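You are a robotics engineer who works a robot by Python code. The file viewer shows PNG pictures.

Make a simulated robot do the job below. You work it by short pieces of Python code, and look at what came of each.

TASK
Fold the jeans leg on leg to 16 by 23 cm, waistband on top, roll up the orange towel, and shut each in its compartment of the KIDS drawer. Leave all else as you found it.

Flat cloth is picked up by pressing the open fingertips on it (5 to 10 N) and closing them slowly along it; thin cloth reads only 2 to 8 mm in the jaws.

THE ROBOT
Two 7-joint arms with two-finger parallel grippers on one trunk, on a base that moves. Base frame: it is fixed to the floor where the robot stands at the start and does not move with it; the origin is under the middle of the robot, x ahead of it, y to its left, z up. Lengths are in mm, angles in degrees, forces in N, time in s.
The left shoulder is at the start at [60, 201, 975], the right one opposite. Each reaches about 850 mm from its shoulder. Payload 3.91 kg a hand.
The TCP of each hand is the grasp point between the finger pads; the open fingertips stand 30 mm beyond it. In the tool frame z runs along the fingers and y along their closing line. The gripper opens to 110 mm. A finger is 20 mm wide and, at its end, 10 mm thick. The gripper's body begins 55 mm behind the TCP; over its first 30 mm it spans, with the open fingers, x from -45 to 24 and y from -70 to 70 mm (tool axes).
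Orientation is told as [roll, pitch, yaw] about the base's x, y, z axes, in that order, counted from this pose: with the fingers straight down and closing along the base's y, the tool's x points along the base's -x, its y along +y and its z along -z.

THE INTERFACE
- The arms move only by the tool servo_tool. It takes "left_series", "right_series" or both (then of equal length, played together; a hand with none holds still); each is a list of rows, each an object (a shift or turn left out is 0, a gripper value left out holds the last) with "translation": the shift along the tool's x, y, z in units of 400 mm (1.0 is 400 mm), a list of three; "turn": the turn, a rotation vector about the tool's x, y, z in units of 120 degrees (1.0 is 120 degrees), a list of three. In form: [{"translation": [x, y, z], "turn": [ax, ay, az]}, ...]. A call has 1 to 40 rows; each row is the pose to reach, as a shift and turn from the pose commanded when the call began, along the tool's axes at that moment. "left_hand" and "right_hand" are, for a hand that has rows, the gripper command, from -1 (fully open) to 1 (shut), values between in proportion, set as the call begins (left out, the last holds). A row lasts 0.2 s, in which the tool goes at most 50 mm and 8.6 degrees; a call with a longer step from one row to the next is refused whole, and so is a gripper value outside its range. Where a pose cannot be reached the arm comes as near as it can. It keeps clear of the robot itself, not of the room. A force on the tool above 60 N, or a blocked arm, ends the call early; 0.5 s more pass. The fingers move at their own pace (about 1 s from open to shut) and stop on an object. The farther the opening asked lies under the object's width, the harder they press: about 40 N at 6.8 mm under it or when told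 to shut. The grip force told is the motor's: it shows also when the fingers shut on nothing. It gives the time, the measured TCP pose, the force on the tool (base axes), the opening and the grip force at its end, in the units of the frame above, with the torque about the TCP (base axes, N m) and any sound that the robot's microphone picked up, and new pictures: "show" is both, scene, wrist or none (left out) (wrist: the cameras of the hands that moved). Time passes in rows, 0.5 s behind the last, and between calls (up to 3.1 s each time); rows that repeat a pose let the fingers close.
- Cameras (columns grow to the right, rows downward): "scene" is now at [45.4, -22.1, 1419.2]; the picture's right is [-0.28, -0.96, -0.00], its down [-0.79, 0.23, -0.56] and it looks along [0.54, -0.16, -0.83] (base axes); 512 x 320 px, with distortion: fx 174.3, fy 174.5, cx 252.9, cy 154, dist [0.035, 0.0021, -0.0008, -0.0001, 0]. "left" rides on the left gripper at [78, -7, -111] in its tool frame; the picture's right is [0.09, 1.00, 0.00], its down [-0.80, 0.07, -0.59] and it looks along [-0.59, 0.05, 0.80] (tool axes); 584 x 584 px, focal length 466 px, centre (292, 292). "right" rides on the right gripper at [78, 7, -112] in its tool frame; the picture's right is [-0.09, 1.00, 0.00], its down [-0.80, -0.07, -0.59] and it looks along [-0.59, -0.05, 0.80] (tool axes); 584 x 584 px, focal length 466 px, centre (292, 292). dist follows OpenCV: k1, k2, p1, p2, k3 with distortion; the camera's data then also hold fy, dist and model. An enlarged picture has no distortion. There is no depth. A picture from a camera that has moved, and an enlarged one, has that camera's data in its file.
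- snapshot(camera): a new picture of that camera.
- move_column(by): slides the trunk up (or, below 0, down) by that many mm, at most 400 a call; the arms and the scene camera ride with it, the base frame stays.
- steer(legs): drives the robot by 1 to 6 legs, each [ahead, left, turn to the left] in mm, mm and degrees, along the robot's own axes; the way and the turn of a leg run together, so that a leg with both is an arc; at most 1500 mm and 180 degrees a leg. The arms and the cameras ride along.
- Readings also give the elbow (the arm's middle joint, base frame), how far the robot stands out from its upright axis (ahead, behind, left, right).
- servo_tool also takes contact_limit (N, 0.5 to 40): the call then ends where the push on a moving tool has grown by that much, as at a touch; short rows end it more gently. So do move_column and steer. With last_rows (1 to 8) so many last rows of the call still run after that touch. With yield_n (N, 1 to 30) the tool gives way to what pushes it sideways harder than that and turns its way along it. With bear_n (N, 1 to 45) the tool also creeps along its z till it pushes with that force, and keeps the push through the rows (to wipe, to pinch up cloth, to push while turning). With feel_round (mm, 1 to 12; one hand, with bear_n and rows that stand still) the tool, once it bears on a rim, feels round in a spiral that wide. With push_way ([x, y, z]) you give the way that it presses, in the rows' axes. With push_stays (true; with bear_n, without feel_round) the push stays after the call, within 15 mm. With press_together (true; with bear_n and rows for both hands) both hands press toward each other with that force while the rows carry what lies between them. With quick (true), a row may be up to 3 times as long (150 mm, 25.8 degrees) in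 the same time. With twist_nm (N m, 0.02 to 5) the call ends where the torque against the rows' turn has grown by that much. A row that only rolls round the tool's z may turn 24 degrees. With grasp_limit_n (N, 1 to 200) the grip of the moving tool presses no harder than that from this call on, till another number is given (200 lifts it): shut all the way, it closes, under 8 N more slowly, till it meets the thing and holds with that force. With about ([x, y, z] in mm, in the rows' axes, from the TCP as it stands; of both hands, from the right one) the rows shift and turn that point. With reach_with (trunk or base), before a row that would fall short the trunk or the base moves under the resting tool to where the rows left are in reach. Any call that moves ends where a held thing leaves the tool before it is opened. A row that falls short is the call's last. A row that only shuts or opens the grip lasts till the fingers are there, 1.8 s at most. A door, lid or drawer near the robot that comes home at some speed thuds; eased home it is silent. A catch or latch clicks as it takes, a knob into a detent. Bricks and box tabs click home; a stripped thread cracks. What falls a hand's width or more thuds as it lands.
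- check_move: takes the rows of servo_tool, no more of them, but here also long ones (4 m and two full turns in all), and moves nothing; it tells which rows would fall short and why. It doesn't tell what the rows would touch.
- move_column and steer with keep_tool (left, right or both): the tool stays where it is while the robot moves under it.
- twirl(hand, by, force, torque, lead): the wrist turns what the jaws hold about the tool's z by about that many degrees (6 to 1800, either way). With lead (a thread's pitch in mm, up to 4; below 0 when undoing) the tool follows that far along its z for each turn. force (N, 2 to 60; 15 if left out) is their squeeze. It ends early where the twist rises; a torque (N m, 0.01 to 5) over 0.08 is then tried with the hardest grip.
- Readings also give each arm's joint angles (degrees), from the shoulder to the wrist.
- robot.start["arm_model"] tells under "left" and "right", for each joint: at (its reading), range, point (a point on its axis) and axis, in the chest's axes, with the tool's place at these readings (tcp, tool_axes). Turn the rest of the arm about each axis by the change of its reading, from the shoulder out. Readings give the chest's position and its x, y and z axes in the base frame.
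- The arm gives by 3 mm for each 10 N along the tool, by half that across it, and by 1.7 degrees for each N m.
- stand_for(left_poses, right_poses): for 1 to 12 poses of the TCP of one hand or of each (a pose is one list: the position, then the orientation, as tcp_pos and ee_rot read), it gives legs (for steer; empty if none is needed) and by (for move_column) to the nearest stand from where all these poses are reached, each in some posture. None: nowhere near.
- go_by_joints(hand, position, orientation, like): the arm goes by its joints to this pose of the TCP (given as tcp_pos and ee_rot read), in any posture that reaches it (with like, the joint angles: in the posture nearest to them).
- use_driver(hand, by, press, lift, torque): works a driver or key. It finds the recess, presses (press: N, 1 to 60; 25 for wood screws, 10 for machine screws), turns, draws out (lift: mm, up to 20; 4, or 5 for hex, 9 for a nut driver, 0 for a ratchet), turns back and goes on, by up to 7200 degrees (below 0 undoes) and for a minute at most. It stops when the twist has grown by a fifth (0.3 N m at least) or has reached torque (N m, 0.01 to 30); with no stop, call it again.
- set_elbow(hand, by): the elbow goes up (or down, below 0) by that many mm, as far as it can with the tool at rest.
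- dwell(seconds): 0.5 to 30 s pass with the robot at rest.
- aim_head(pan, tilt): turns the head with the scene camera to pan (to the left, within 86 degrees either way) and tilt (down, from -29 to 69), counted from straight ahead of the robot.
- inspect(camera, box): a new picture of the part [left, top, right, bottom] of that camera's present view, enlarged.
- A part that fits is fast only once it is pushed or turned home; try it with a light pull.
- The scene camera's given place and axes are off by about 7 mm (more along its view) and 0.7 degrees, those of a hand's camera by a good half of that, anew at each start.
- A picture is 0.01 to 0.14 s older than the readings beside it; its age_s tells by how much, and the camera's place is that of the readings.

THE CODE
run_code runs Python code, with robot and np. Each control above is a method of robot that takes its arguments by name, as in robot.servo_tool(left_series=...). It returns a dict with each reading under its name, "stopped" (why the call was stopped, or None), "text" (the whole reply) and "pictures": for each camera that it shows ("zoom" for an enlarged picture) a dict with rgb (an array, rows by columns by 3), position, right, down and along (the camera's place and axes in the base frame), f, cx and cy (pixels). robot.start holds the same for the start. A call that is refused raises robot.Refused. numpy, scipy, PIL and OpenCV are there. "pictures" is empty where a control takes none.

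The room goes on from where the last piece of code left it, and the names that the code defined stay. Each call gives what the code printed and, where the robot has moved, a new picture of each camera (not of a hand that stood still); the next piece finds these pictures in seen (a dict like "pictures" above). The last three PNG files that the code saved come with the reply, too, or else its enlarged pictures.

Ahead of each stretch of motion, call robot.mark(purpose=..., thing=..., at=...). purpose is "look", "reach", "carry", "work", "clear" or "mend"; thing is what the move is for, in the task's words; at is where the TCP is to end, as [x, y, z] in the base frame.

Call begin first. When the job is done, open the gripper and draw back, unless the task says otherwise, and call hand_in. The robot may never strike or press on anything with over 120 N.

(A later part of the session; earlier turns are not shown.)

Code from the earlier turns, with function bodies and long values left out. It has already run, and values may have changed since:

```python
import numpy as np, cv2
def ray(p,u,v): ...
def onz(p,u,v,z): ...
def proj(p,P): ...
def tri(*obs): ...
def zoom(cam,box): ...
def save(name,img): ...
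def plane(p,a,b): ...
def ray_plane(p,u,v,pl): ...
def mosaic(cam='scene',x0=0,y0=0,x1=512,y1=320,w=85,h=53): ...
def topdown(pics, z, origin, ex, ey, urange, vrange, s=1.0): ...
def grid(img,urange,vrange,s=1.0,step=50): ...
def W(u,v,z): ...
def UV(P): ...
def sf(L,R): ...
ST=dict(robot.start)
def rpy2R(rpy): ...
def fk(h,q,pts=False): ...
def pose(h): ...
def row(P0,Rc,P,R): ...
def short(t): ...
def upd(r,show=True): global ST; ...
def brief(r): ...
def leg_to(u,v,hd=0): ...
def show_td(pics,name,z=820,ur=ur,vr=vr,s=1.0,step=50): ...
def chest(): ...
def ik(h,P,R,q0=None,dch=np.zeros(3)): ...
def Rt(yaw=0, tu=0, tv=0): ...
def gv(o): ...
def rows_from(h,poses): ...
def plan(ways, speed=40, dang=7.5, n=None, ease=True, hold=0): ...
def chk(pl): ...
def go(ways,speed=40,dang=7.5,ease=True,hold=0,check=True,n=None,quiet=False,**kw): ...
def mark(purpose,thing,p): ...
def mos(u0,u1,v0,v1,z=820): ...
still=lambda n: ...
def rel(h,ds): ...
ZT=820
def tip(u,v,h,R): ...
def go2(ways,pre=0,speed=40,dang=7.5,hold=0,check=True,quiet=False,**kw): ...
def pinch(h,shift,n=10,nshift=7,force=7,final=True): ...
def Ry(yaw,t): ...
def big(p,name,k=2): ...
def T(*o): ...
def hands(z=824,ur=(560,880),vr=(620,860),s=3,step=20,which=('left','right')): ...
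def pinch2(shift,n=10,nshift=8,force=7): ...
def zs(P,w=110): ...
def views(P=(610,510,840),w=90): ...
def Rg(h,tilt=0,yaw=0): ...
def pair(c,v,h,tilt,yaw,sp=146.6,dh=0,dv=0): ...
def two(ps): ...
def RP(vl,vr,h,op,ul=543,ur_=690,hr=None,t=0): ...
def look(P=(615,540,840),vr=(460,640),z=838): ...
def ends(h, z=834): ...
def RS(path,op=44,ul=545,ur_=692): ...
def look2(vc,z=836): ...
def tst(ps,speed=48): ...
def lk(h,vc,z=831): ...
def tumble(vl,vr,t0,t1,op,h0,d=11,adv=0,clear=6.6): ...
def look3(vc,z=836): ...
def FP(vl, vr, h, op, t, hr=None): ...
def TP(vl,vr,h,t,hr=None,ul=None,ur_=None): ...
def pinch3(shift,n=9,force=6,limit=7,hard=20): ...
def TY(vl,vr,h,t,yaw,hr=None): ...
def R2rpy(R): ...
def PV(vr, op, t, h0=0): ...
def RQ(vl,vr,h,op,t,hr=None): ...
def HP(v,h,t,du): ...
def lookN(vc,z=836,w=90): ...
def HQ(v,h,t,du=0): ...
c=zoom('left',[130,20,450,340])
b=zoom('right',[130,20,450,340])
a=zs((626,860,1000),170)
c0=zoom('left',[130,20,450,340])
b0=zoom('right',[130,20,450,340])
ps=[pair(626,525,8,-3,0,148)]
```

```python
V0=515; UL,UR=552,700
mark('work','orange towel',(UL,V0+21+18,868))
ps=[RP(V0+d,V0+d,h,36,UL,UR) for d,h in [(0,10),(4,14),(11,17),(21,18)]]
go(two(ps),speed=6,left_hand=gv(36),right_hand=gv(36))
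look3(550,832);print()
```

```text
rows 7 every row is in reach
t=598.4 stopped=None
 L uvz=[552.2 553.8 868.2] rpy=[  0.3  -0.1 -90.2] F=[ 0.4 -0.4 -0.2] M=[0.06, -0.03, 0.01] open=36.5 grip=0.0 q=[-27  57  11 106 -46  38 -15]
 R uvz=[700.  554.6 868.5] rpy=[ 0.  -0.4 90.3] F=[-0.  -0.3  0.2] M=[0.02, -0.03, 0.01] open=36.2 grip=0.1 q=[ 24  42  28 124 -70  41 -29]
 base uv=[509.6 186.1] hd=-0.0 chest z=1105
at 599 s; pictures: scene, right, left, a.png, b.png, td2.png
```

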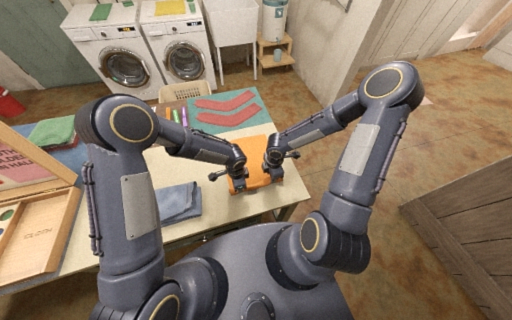

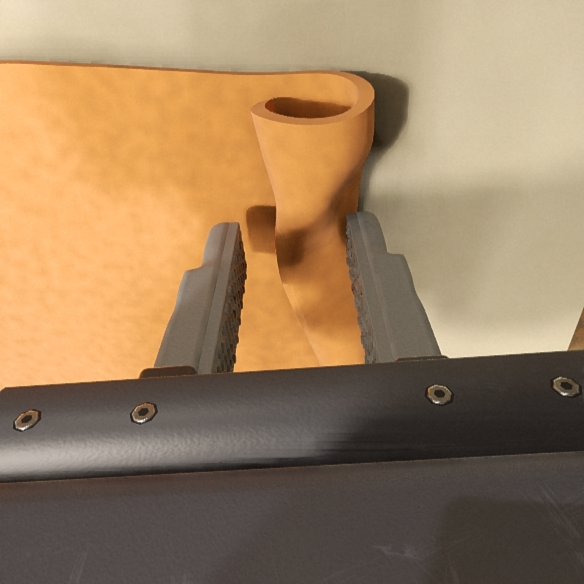

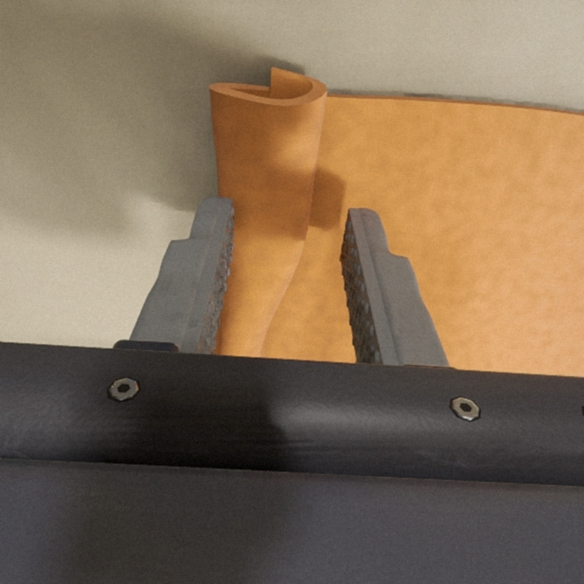

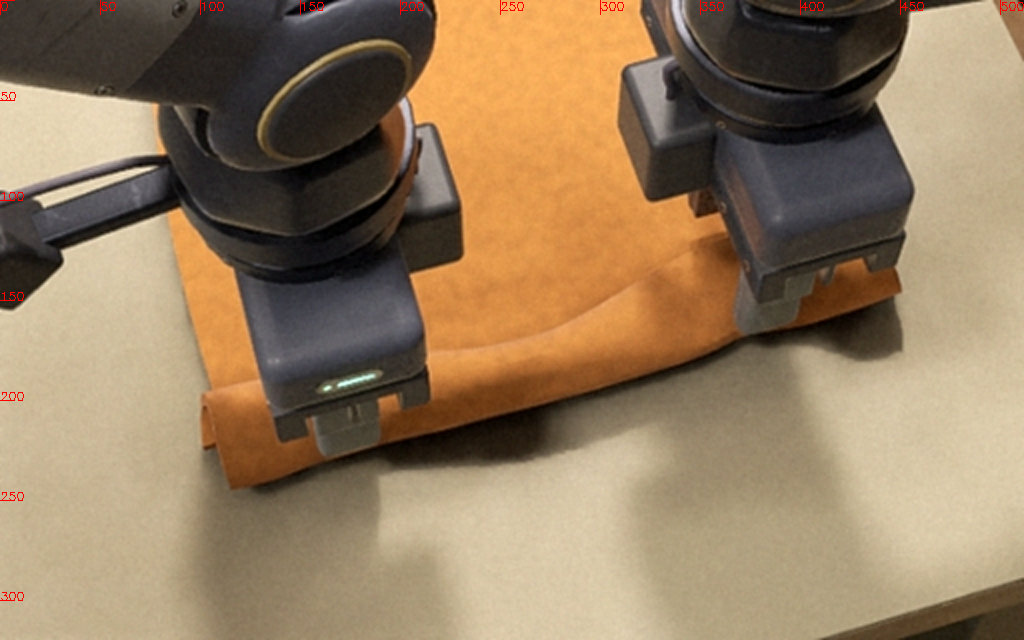

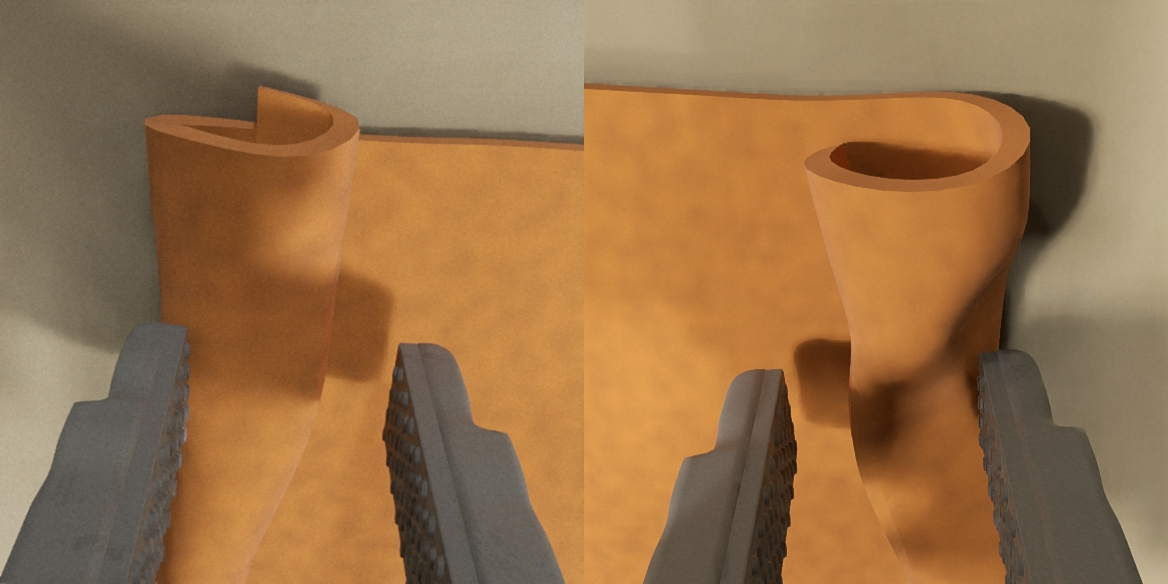

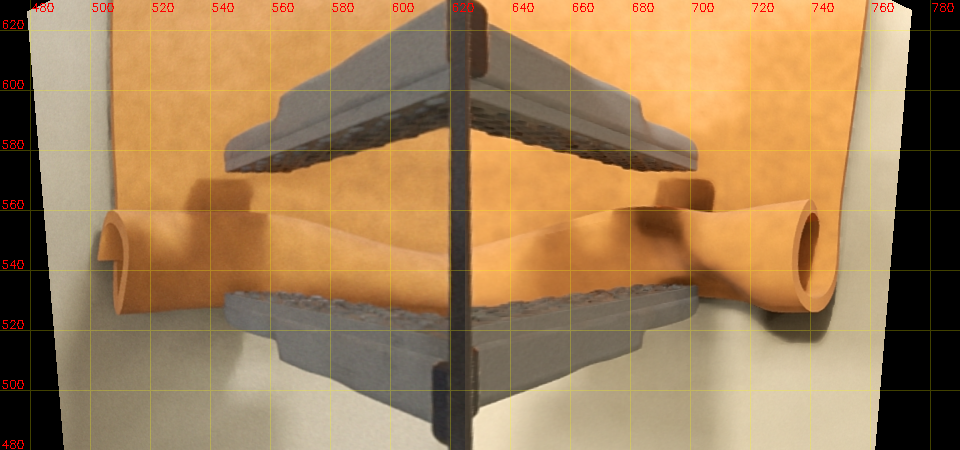

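```python
mark('work','orange towel',(UL,V0+48+18,868))
ps=[RP(V0+d,V0+d,h,36,UL,UR) for d,h in [(31,18),(39,17.7),(48,17.8)]]
go(two(ps),speed=6)
look3(560,832);print()
```

```text
rows 6 every row is in reach
t=600.0 stopped=None
 L uvz=[552.2 580.6 867.9] rpy=[ -0.3   0.1 -90.2] F=[ 0.3 -0.2  0. ] M=[0.05, 0.0, 0.01] open=36.5 grip=0.1 q=[-24  59  12 101 -45  41 -20]
 R uvz=[700.1 580.4 867.6] rpy=[ 0.2  0.  89.8] F=[-0.1 -0.2  0.1] M=[-0.01, -0.02, 0.0] open=36.2 grip=0.1 q=[ 23  45  29 118 -68  44 -32]
 base uv=[509.6 186.1] hd=-0.0 chest z=1105
at 600 s; pictures: scene, right, left, a.png, b.png, td2.png
```

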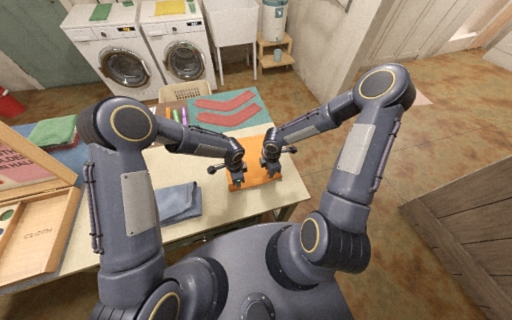

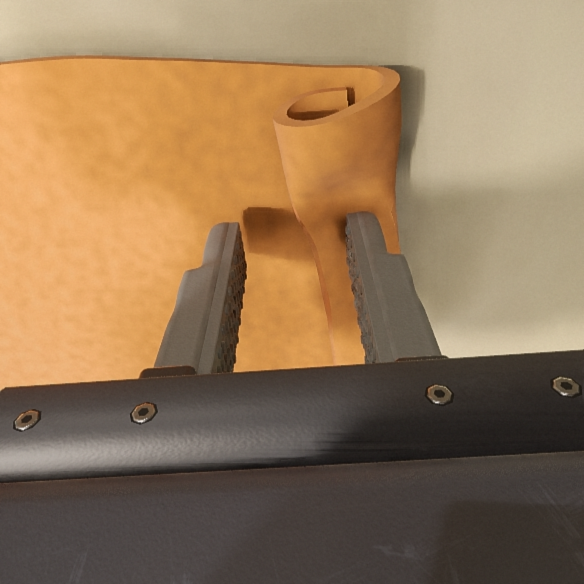

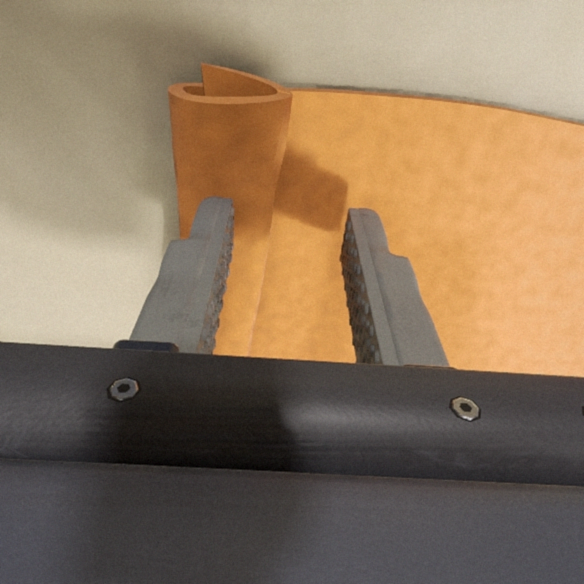

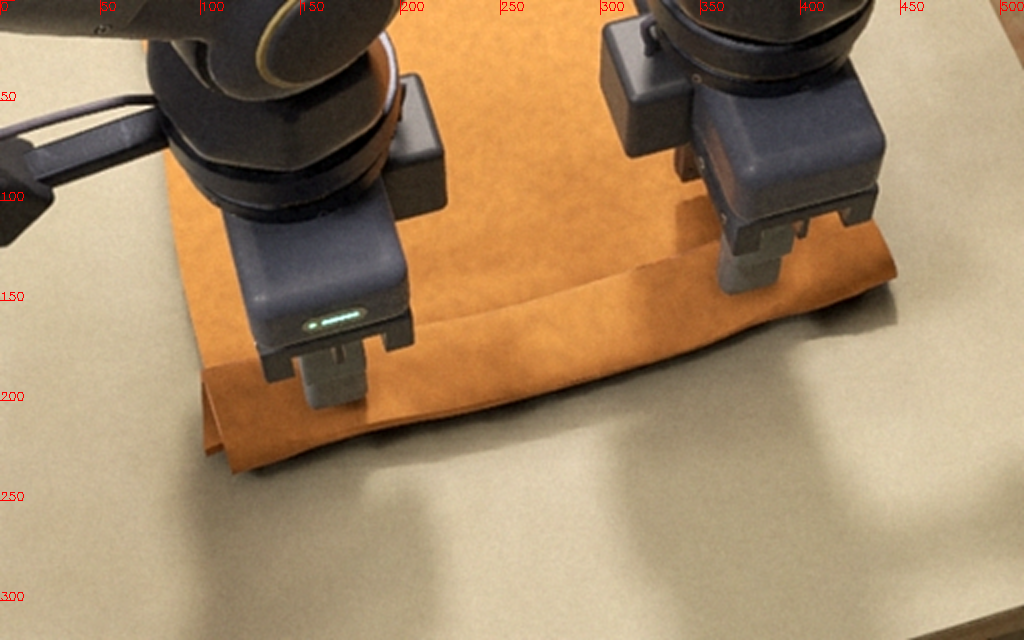

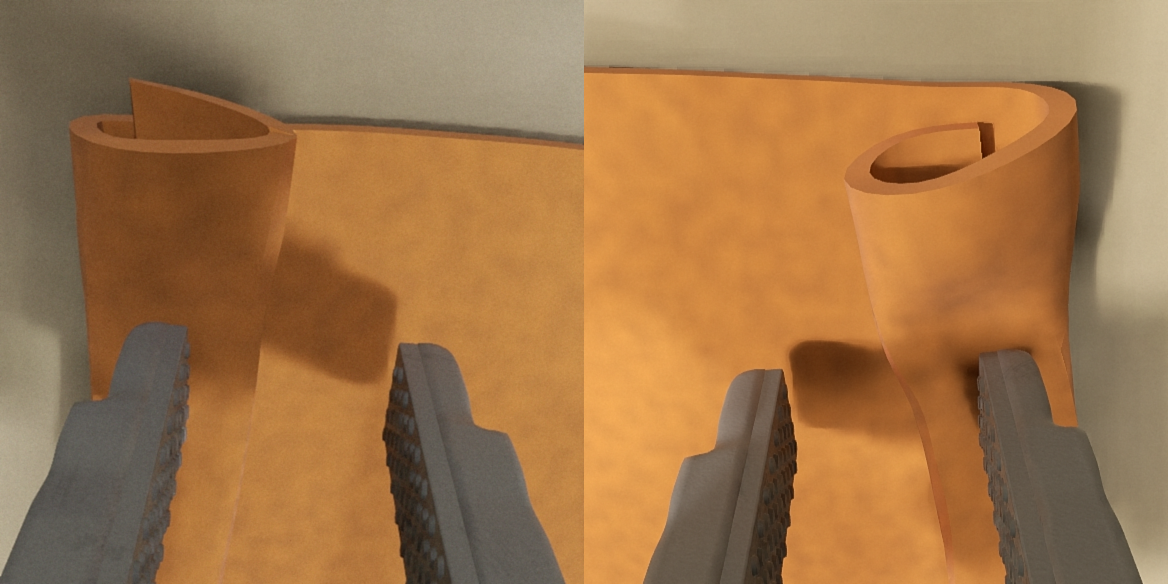

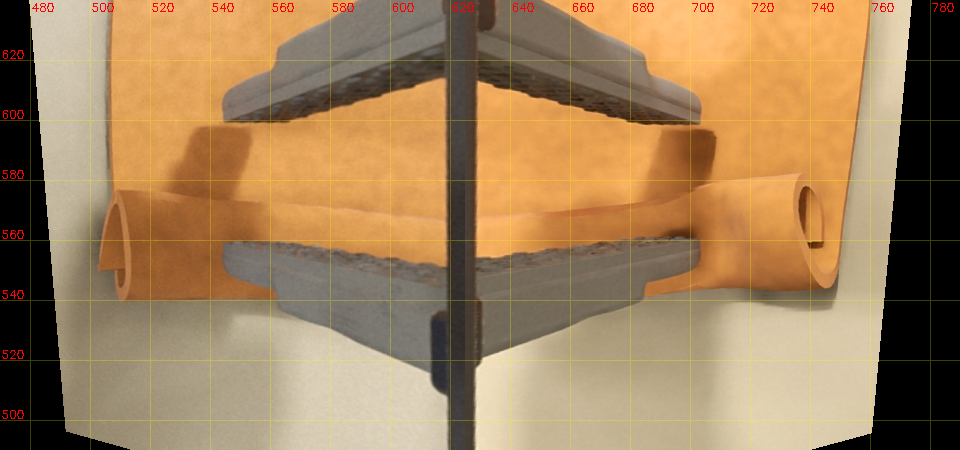

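```python
mark('work','orange towel',(UL,V0+57+18,868))
go(two([RP(V0+57,V0+57,17.8,36,UL,UR)]),speed=6,quiet=True,ease=False)
def AN(vr,h,X,hf=3.3):
    # rear inner tip at (vr,h), front fingertip bearing on the towel with its inner face at X: gives centre v,h, tilt, opening
    t=0
    for _ in range(5):
        hi=hf+7*np.sin(-t);t=-np.arctan2(h-hi,X-vr)
    return (vr+X)/2,(h+hi)/2,np.degrees(t),np.hypot(X-vr,h-hi)
mark('reach','orange towel',(703,588,880))
go({'right':[tip(700,590,30,Rg('right',0)),tip(702,586,34,Rg('right',-3))]},speed=10,quiet=True,ease=False)
go({'right':[tip(702,586,28,Rg('right',-3))]},speed=3,right_hand=gv(90))
lk('right',580,832)
```

```text
rows 2 every row is in reach
rows 2 every row is in reach
rows 3 every row is in reach
t=602.8 stopped=None
 L uvz=[551.8 590.2 867.3] rpy=[  0.2   0.  -89.7] F=[ 0.3 -0.3  0.1] M=[0.05, 0.0, 0.01] open=36.5 grip=0.0 q=[-23  59  12 100 -45  42 -20]
 R uvz=[701.9 587.2 877.3] rpy=[ 3.  -0.1 90.2] F=[-0.2 -0.2  0.2] M=[-0.02, -0.03, 0.02] open=89.6 grip=0.0 q=[ 24  45  31 115 -62  48 -38]
 base uv=[509.6 186.1] hd=-0.0 chest z=1105
at 603 s; pictures: scene, right, left, td2.png, a.png
```

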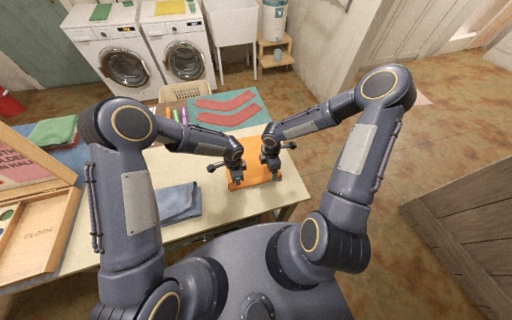

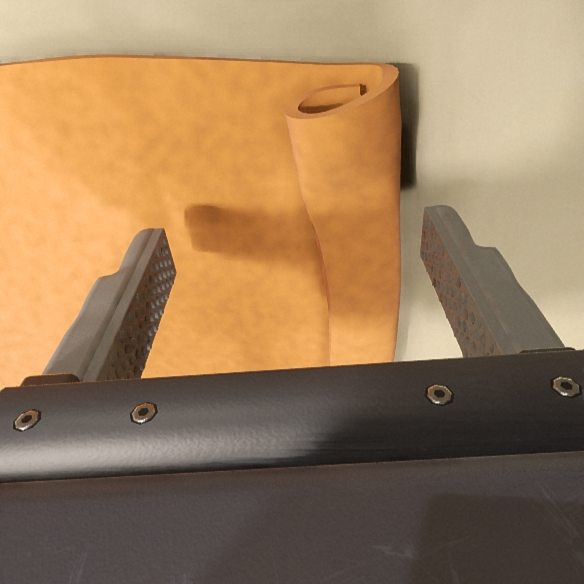

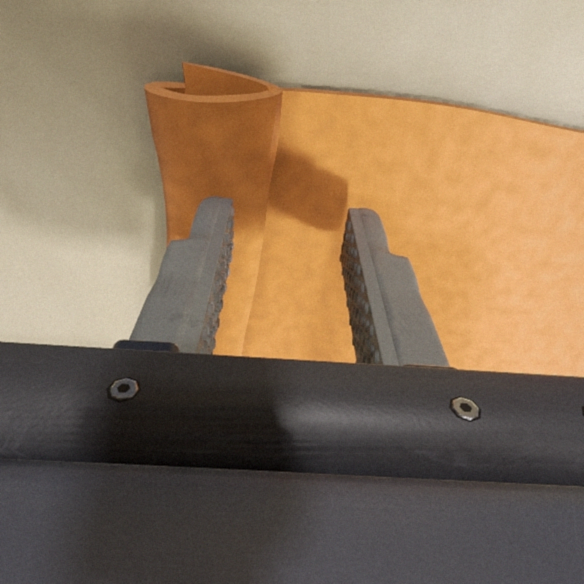

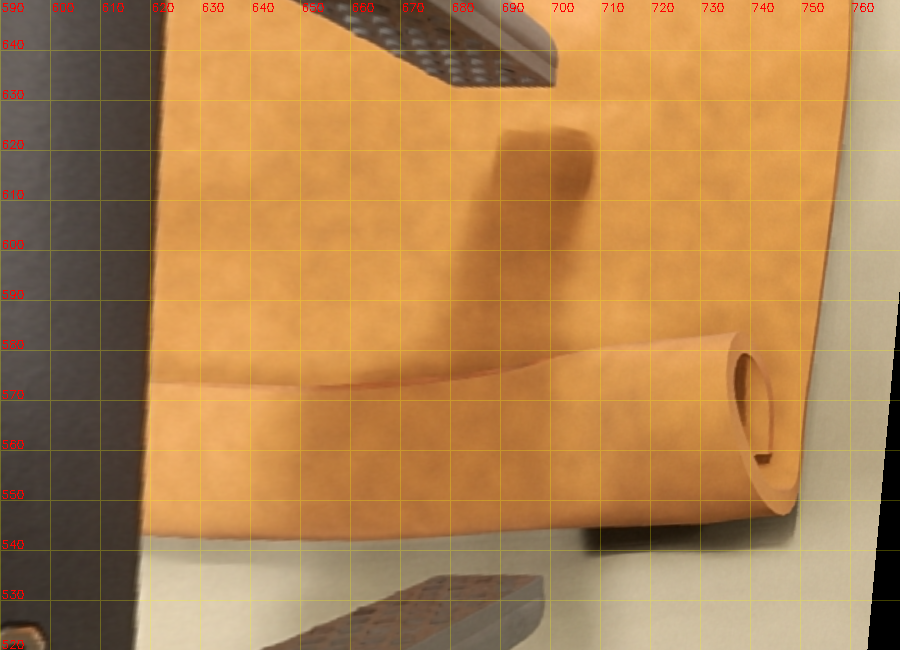

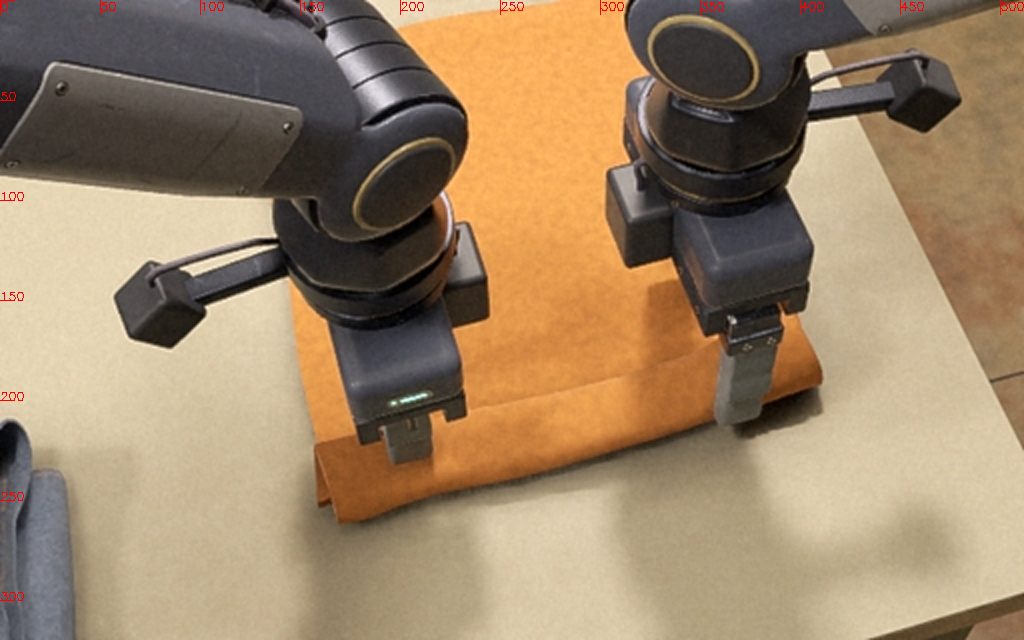

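```python
UL,UR=556,696
v,h,t,op=AN(542,8,632,3.0);print(v,h,t,op)
mark('reach','orange towel',(UR,v,ZT+h+30))
go({'right':[tip(UR+1,v,h+9,Rg('right',t)),tip(UR,v,h,Rg('right',t))]},speed=9,quiet=True)
mark('reach','orange towel',(UL,v,ZT+h+30))
go({'left':[tip(552,590,30,Rg('left',0)),tip(555,586,34,Rg('left',-3))]},speed=10,quiet=True,ease=False)
go({'left':[tip(UL,586,28,Rg('left',-3))]},speed=3,left_hand=gv(90))
lk('left',580,832)
```

```text
587.0 5.680183877631843 -2.9510692649399255 90.1195105810412
rows 4 every row is in reach
rows 2 every row is in reach
rows 3 every row is in reach
t=606.2 stopped=None
 L uvz=[555.9 587.9 878.5] rpy=[ -3.2  -0.2 -90. ] F=[ 0.3 -0.  -0.2] M=[0.04, 0.03, 0.0] open=90.2 grip=0.1 q=[-21  59  15  97 -41  46 -24]
 R uvz=[696.7 588.9 856.4] rpy=[ 2.9  0.  90. ] F=[-0.4 -0.4  1.8] M=[0.02, -0.07, 0.04] open=89.6 grip=0.2 q=[ 23  48  28 114 -65  46 -35]
 base uv=[509.6 186.1] hd=-0.0 chest z=1105
at 606 s; pictures: scene, right, left, td2.png, a.png
```

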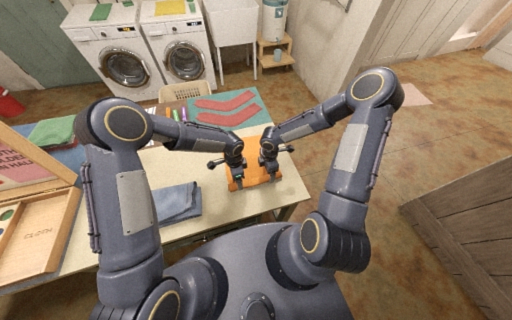

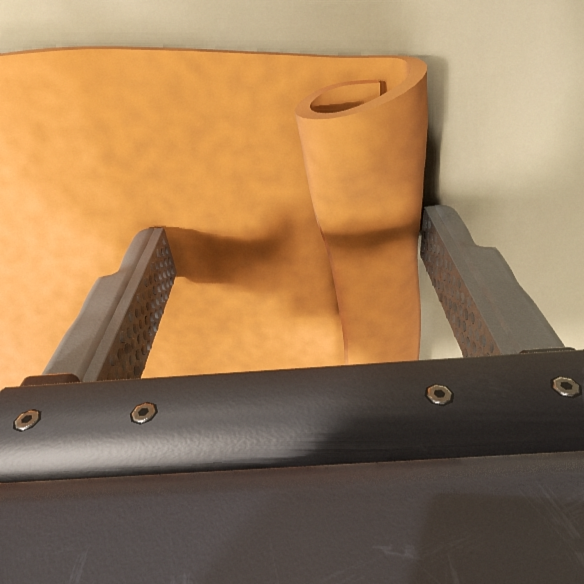

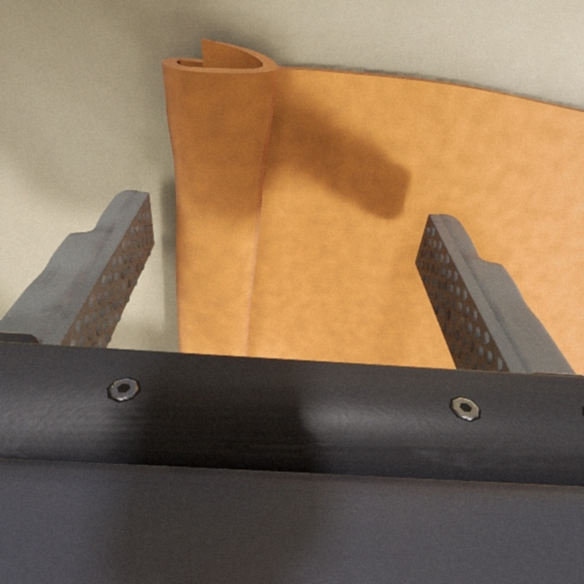

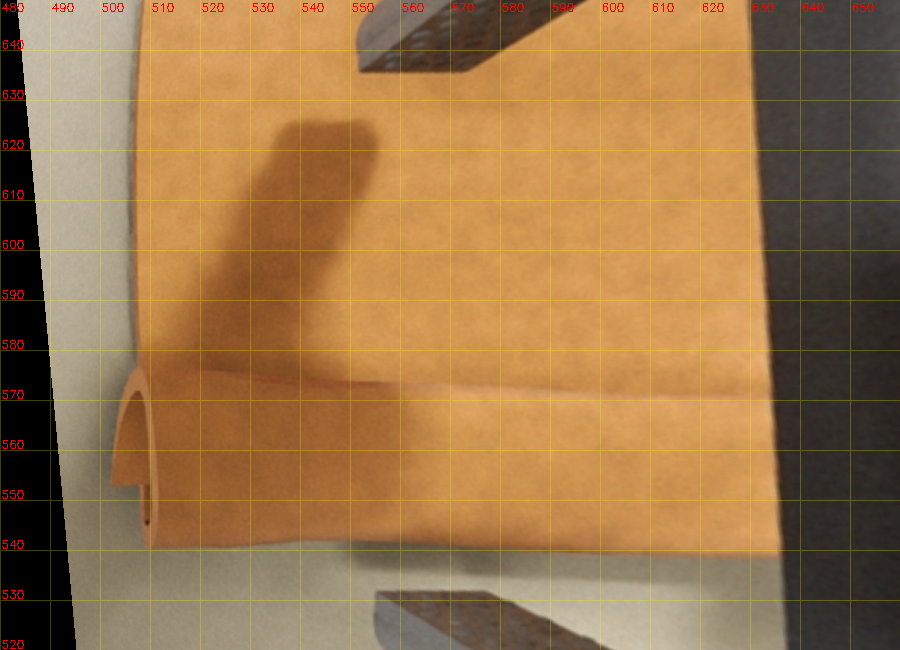

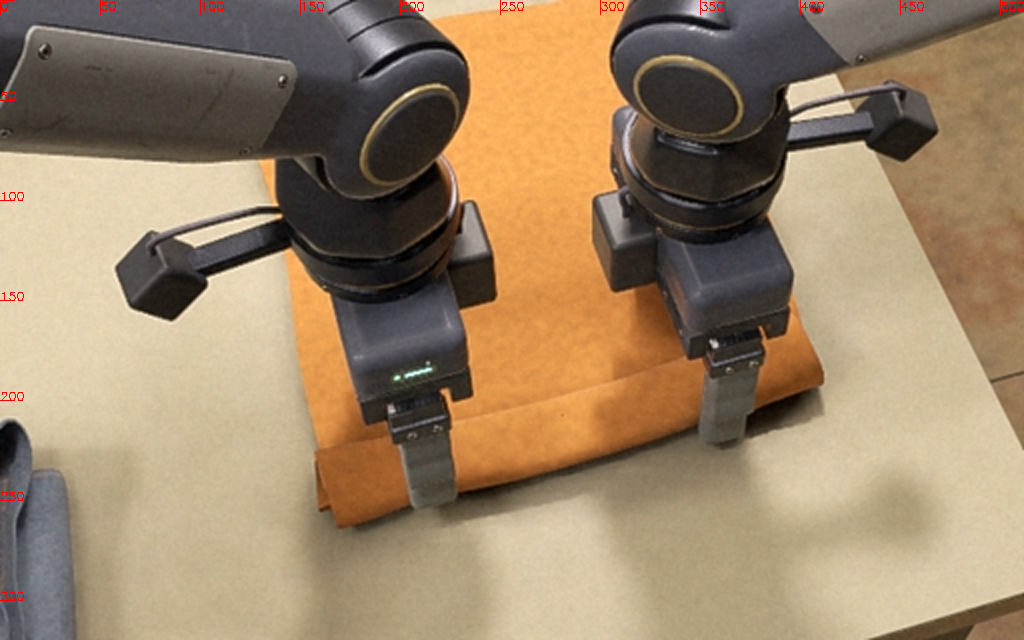

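```python
def astep(xl,xr,h,XL,XR,hf=2.3,hr=None,n=1,quiet=True):
    a=AN(xl,h,XL,hf);b=AN(xr,h if hr is None else hr,XR,hf)
    w={'left':[tip(UL,a[0],a[1],Rg('left',a[2]))],'right':[tip(UR,b[0],b[1],Rg('right',b[2]))]}
    r=go(w,n=n,ease=False,check=False,quiet=quiet,left_hand=gv(a[3]),right_hand=gv(b[3]))
    print('t',r.get('time'),'op',ST['left_opening'] if 'left_opening' in ST else '', [np.round(ST[k],1) for k in ST if 'force' in k and 'grip' not in k])
    return r
XL,XR=630,632
v,h,t,op=AN(540,8,XL,2.3)
mark('reach','orange towel',(UL,v,ZT+h+30))
go({'left':[tip(UL,v,h+9,Rg('left',t)),tip(UL,v,h,Rg('left',t))]},speed=9,quiet=True)
mark('work','orange towel',(UL,610,862))
for x,h in [(5,11.5),(12,15.5),(22,18),(33,20.5)]:
    astep(540+x,542+x,h,XL,XR,hr=h+0.5)
look3(575,834);print()
```

```text
rows 4 every row is in reach
t None op 85.0 [array([-0.1,  0.7,  4.4]), array([ 0.7, -0.4,  3. ]), array([ 0.1, -0.4, -0.4]), array([-0.2, -0.1,  0.2])]
t None op 76.6 [array([0.2, 0. , 6.9]), array([-0.8, -0.7,  5.8]), array([ 0.1, -0.4, -0.4]), array([-0.2, -0.1,  0.2])]
t None op 68.7 [array([ 0.4, -0.4,  8.5]), array([-0.1,  0.1,  8.2]), array([ 0.1, -0.4, -0.4]), array([-0.2, -0.1,  0.2])]
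t None op 58.6 [array([ 1.9,  0.4, 10.2]), array([ 1.1, -0.9,  9.9]), array([ 0.1, -0.4, -0.4]), array([-0.2, -0.1,  0.2])]
at 611 s; pictures: scene, right, left, a.png, b.png, td2.png
```

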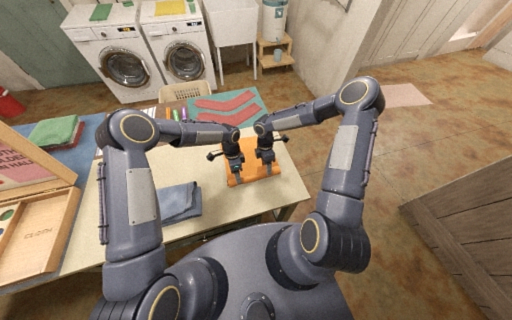

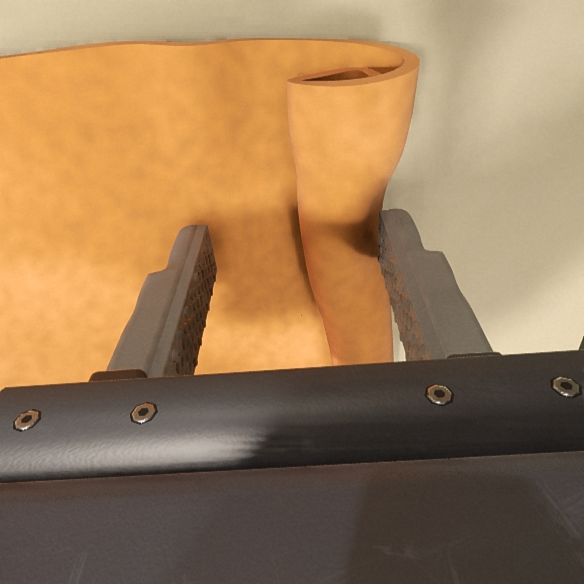

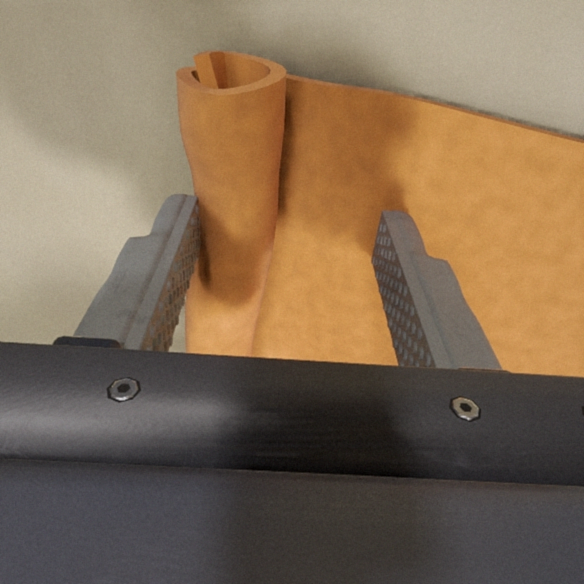

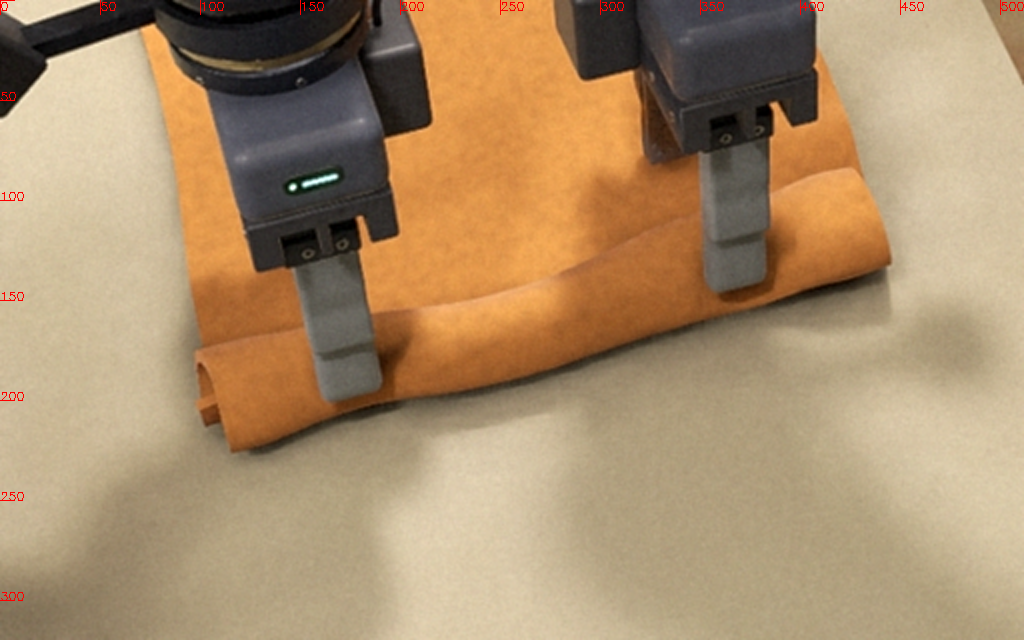

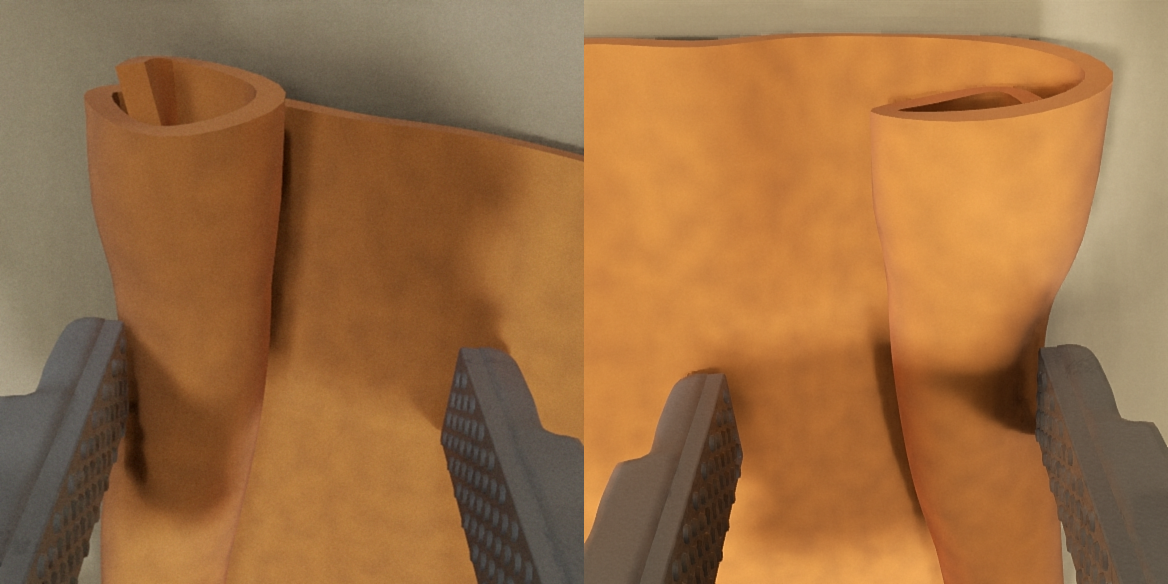

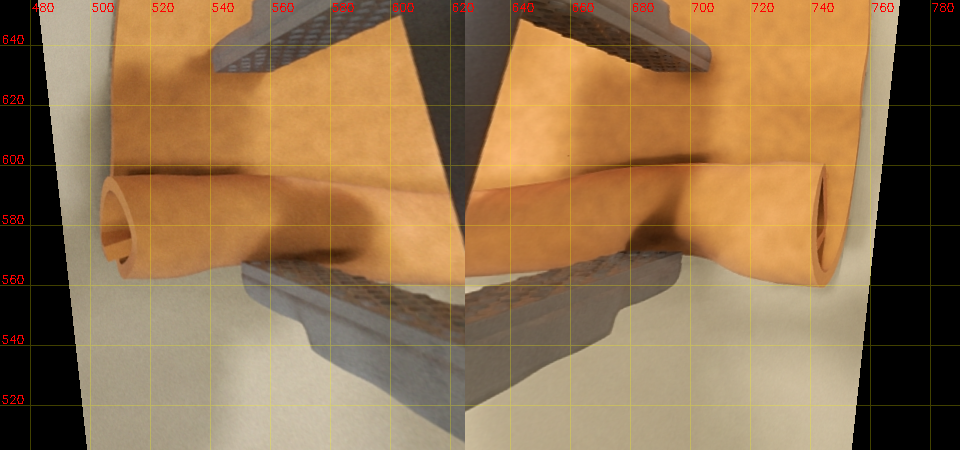

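```python
mark('work','orange towel',(UL,630,862))
for x,h in [(44,23),(55,24.5)]:
    astep(540+x,542+x,h,XL,XR,hf=4.0,hr=h+0.5)
look3(590,836);print()
```

```text
t None op 48.7 [array([1.7, 1. , 8.8]), array([-1.1, -0.1,  8.4]), array([ 0.1, -0.4, -0.4]), array([-0.2, -0.1,  0.2])]
t None op 38.3 [array([ 1.8,  0.3, 10.2]), array([1.3, 1.5, 7.3]), array([ 0.1, -0.4, -0.4]), array([-0.2, -0.1,  0.2])]
at 613 s; pictures: scene, right, left, a.png, b.png, td2.png
```

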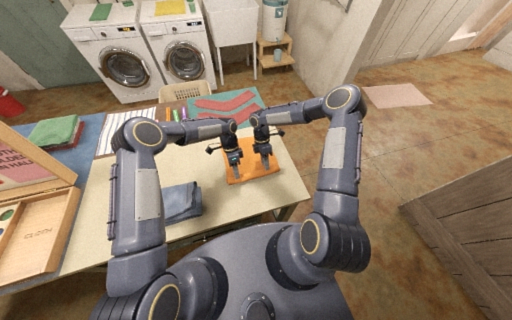

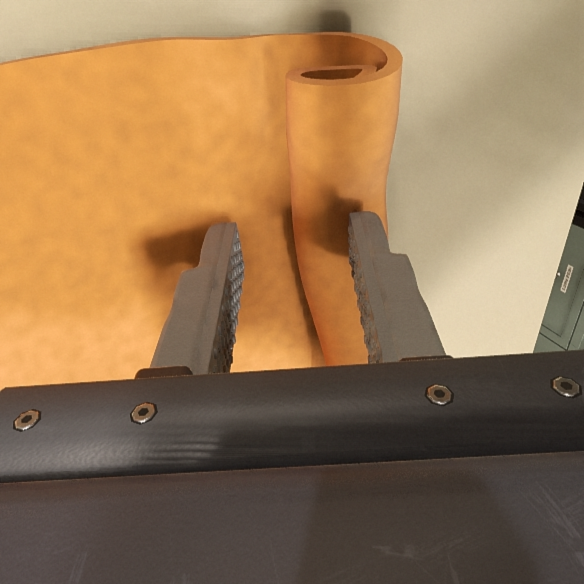

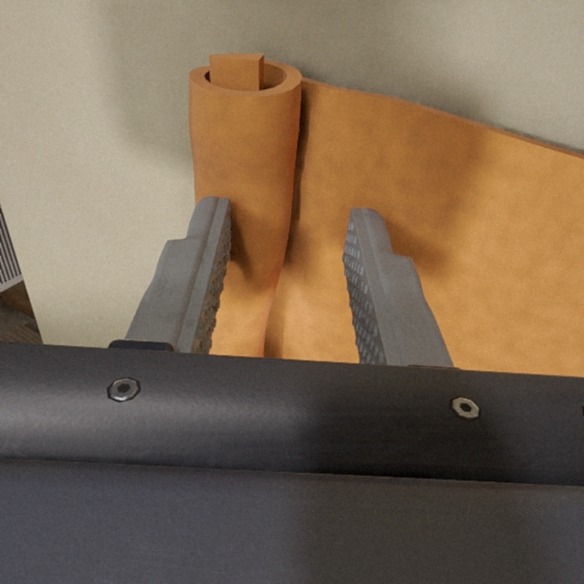

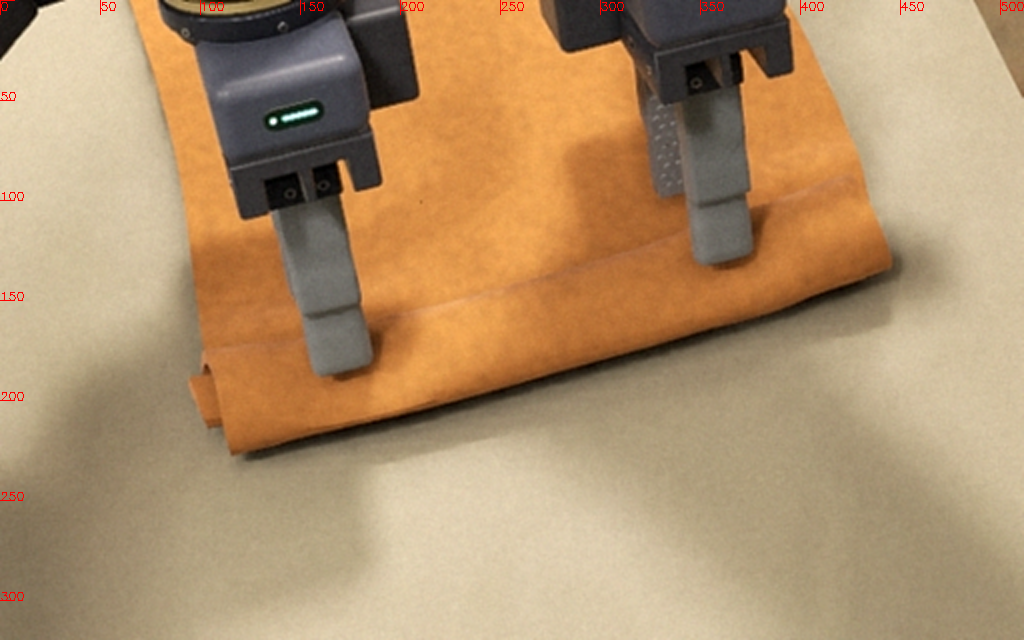

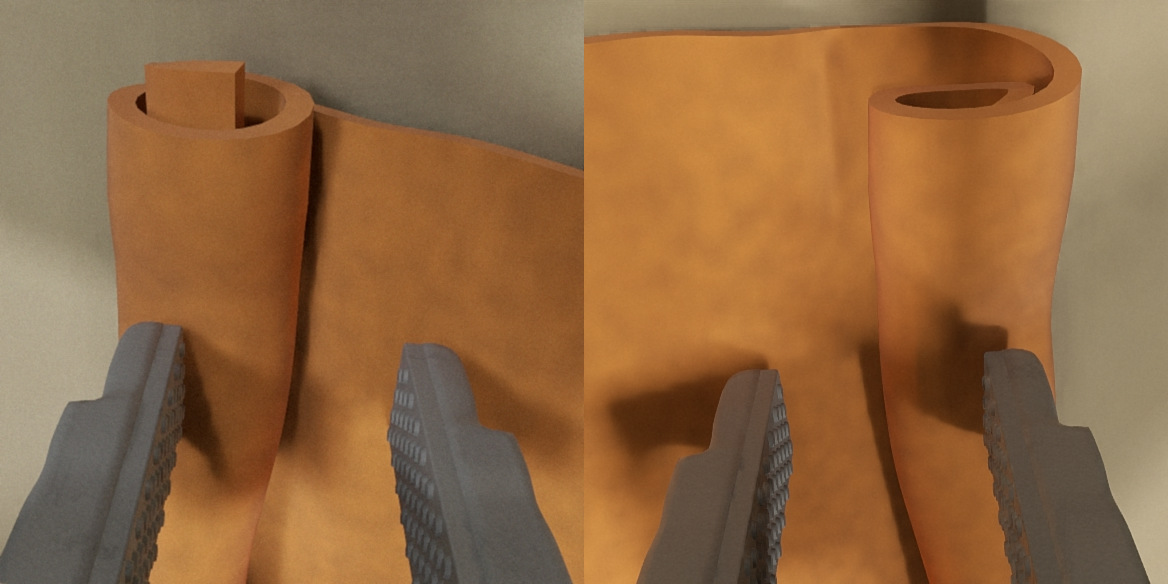

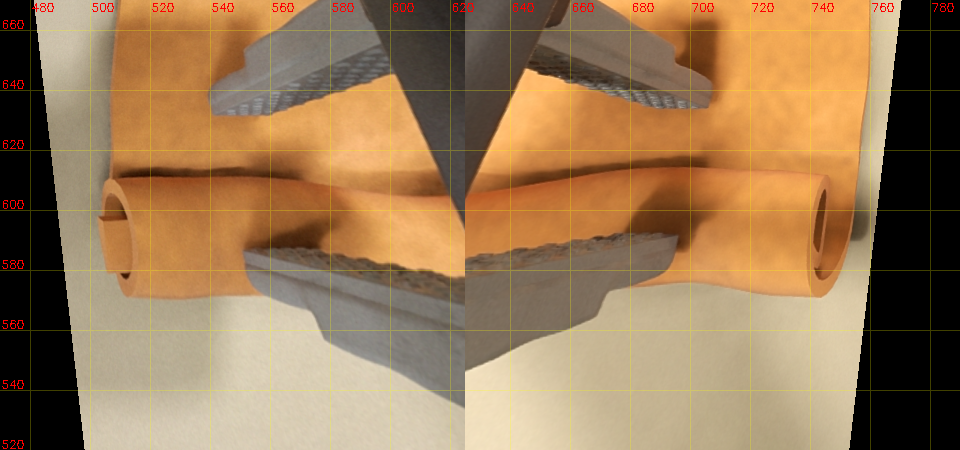

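```python
mark('work','orange towel',(UL,600,858))
astep(540+65,542+65,23.5,XL,XR,hf=5.0,hr=24)
look3(595,836)
c0=zoom('left',[130,20,450,340]);b0=zoom('right',[130,20,450,340]);save('c.png',np.hstack([c0['rgb'],b0['rgb']]))
```

```text
t None op 27.8 [array([-0.4,  0.2,  8. ]), array([1.7, 0.5, 6.5]), array([ 0.1, -0.4, -0.4]), array([-0.2, -0.1,  0.2])]
at 614 s; pictures: scene, right, left, b.png, td2.png, c.png
```

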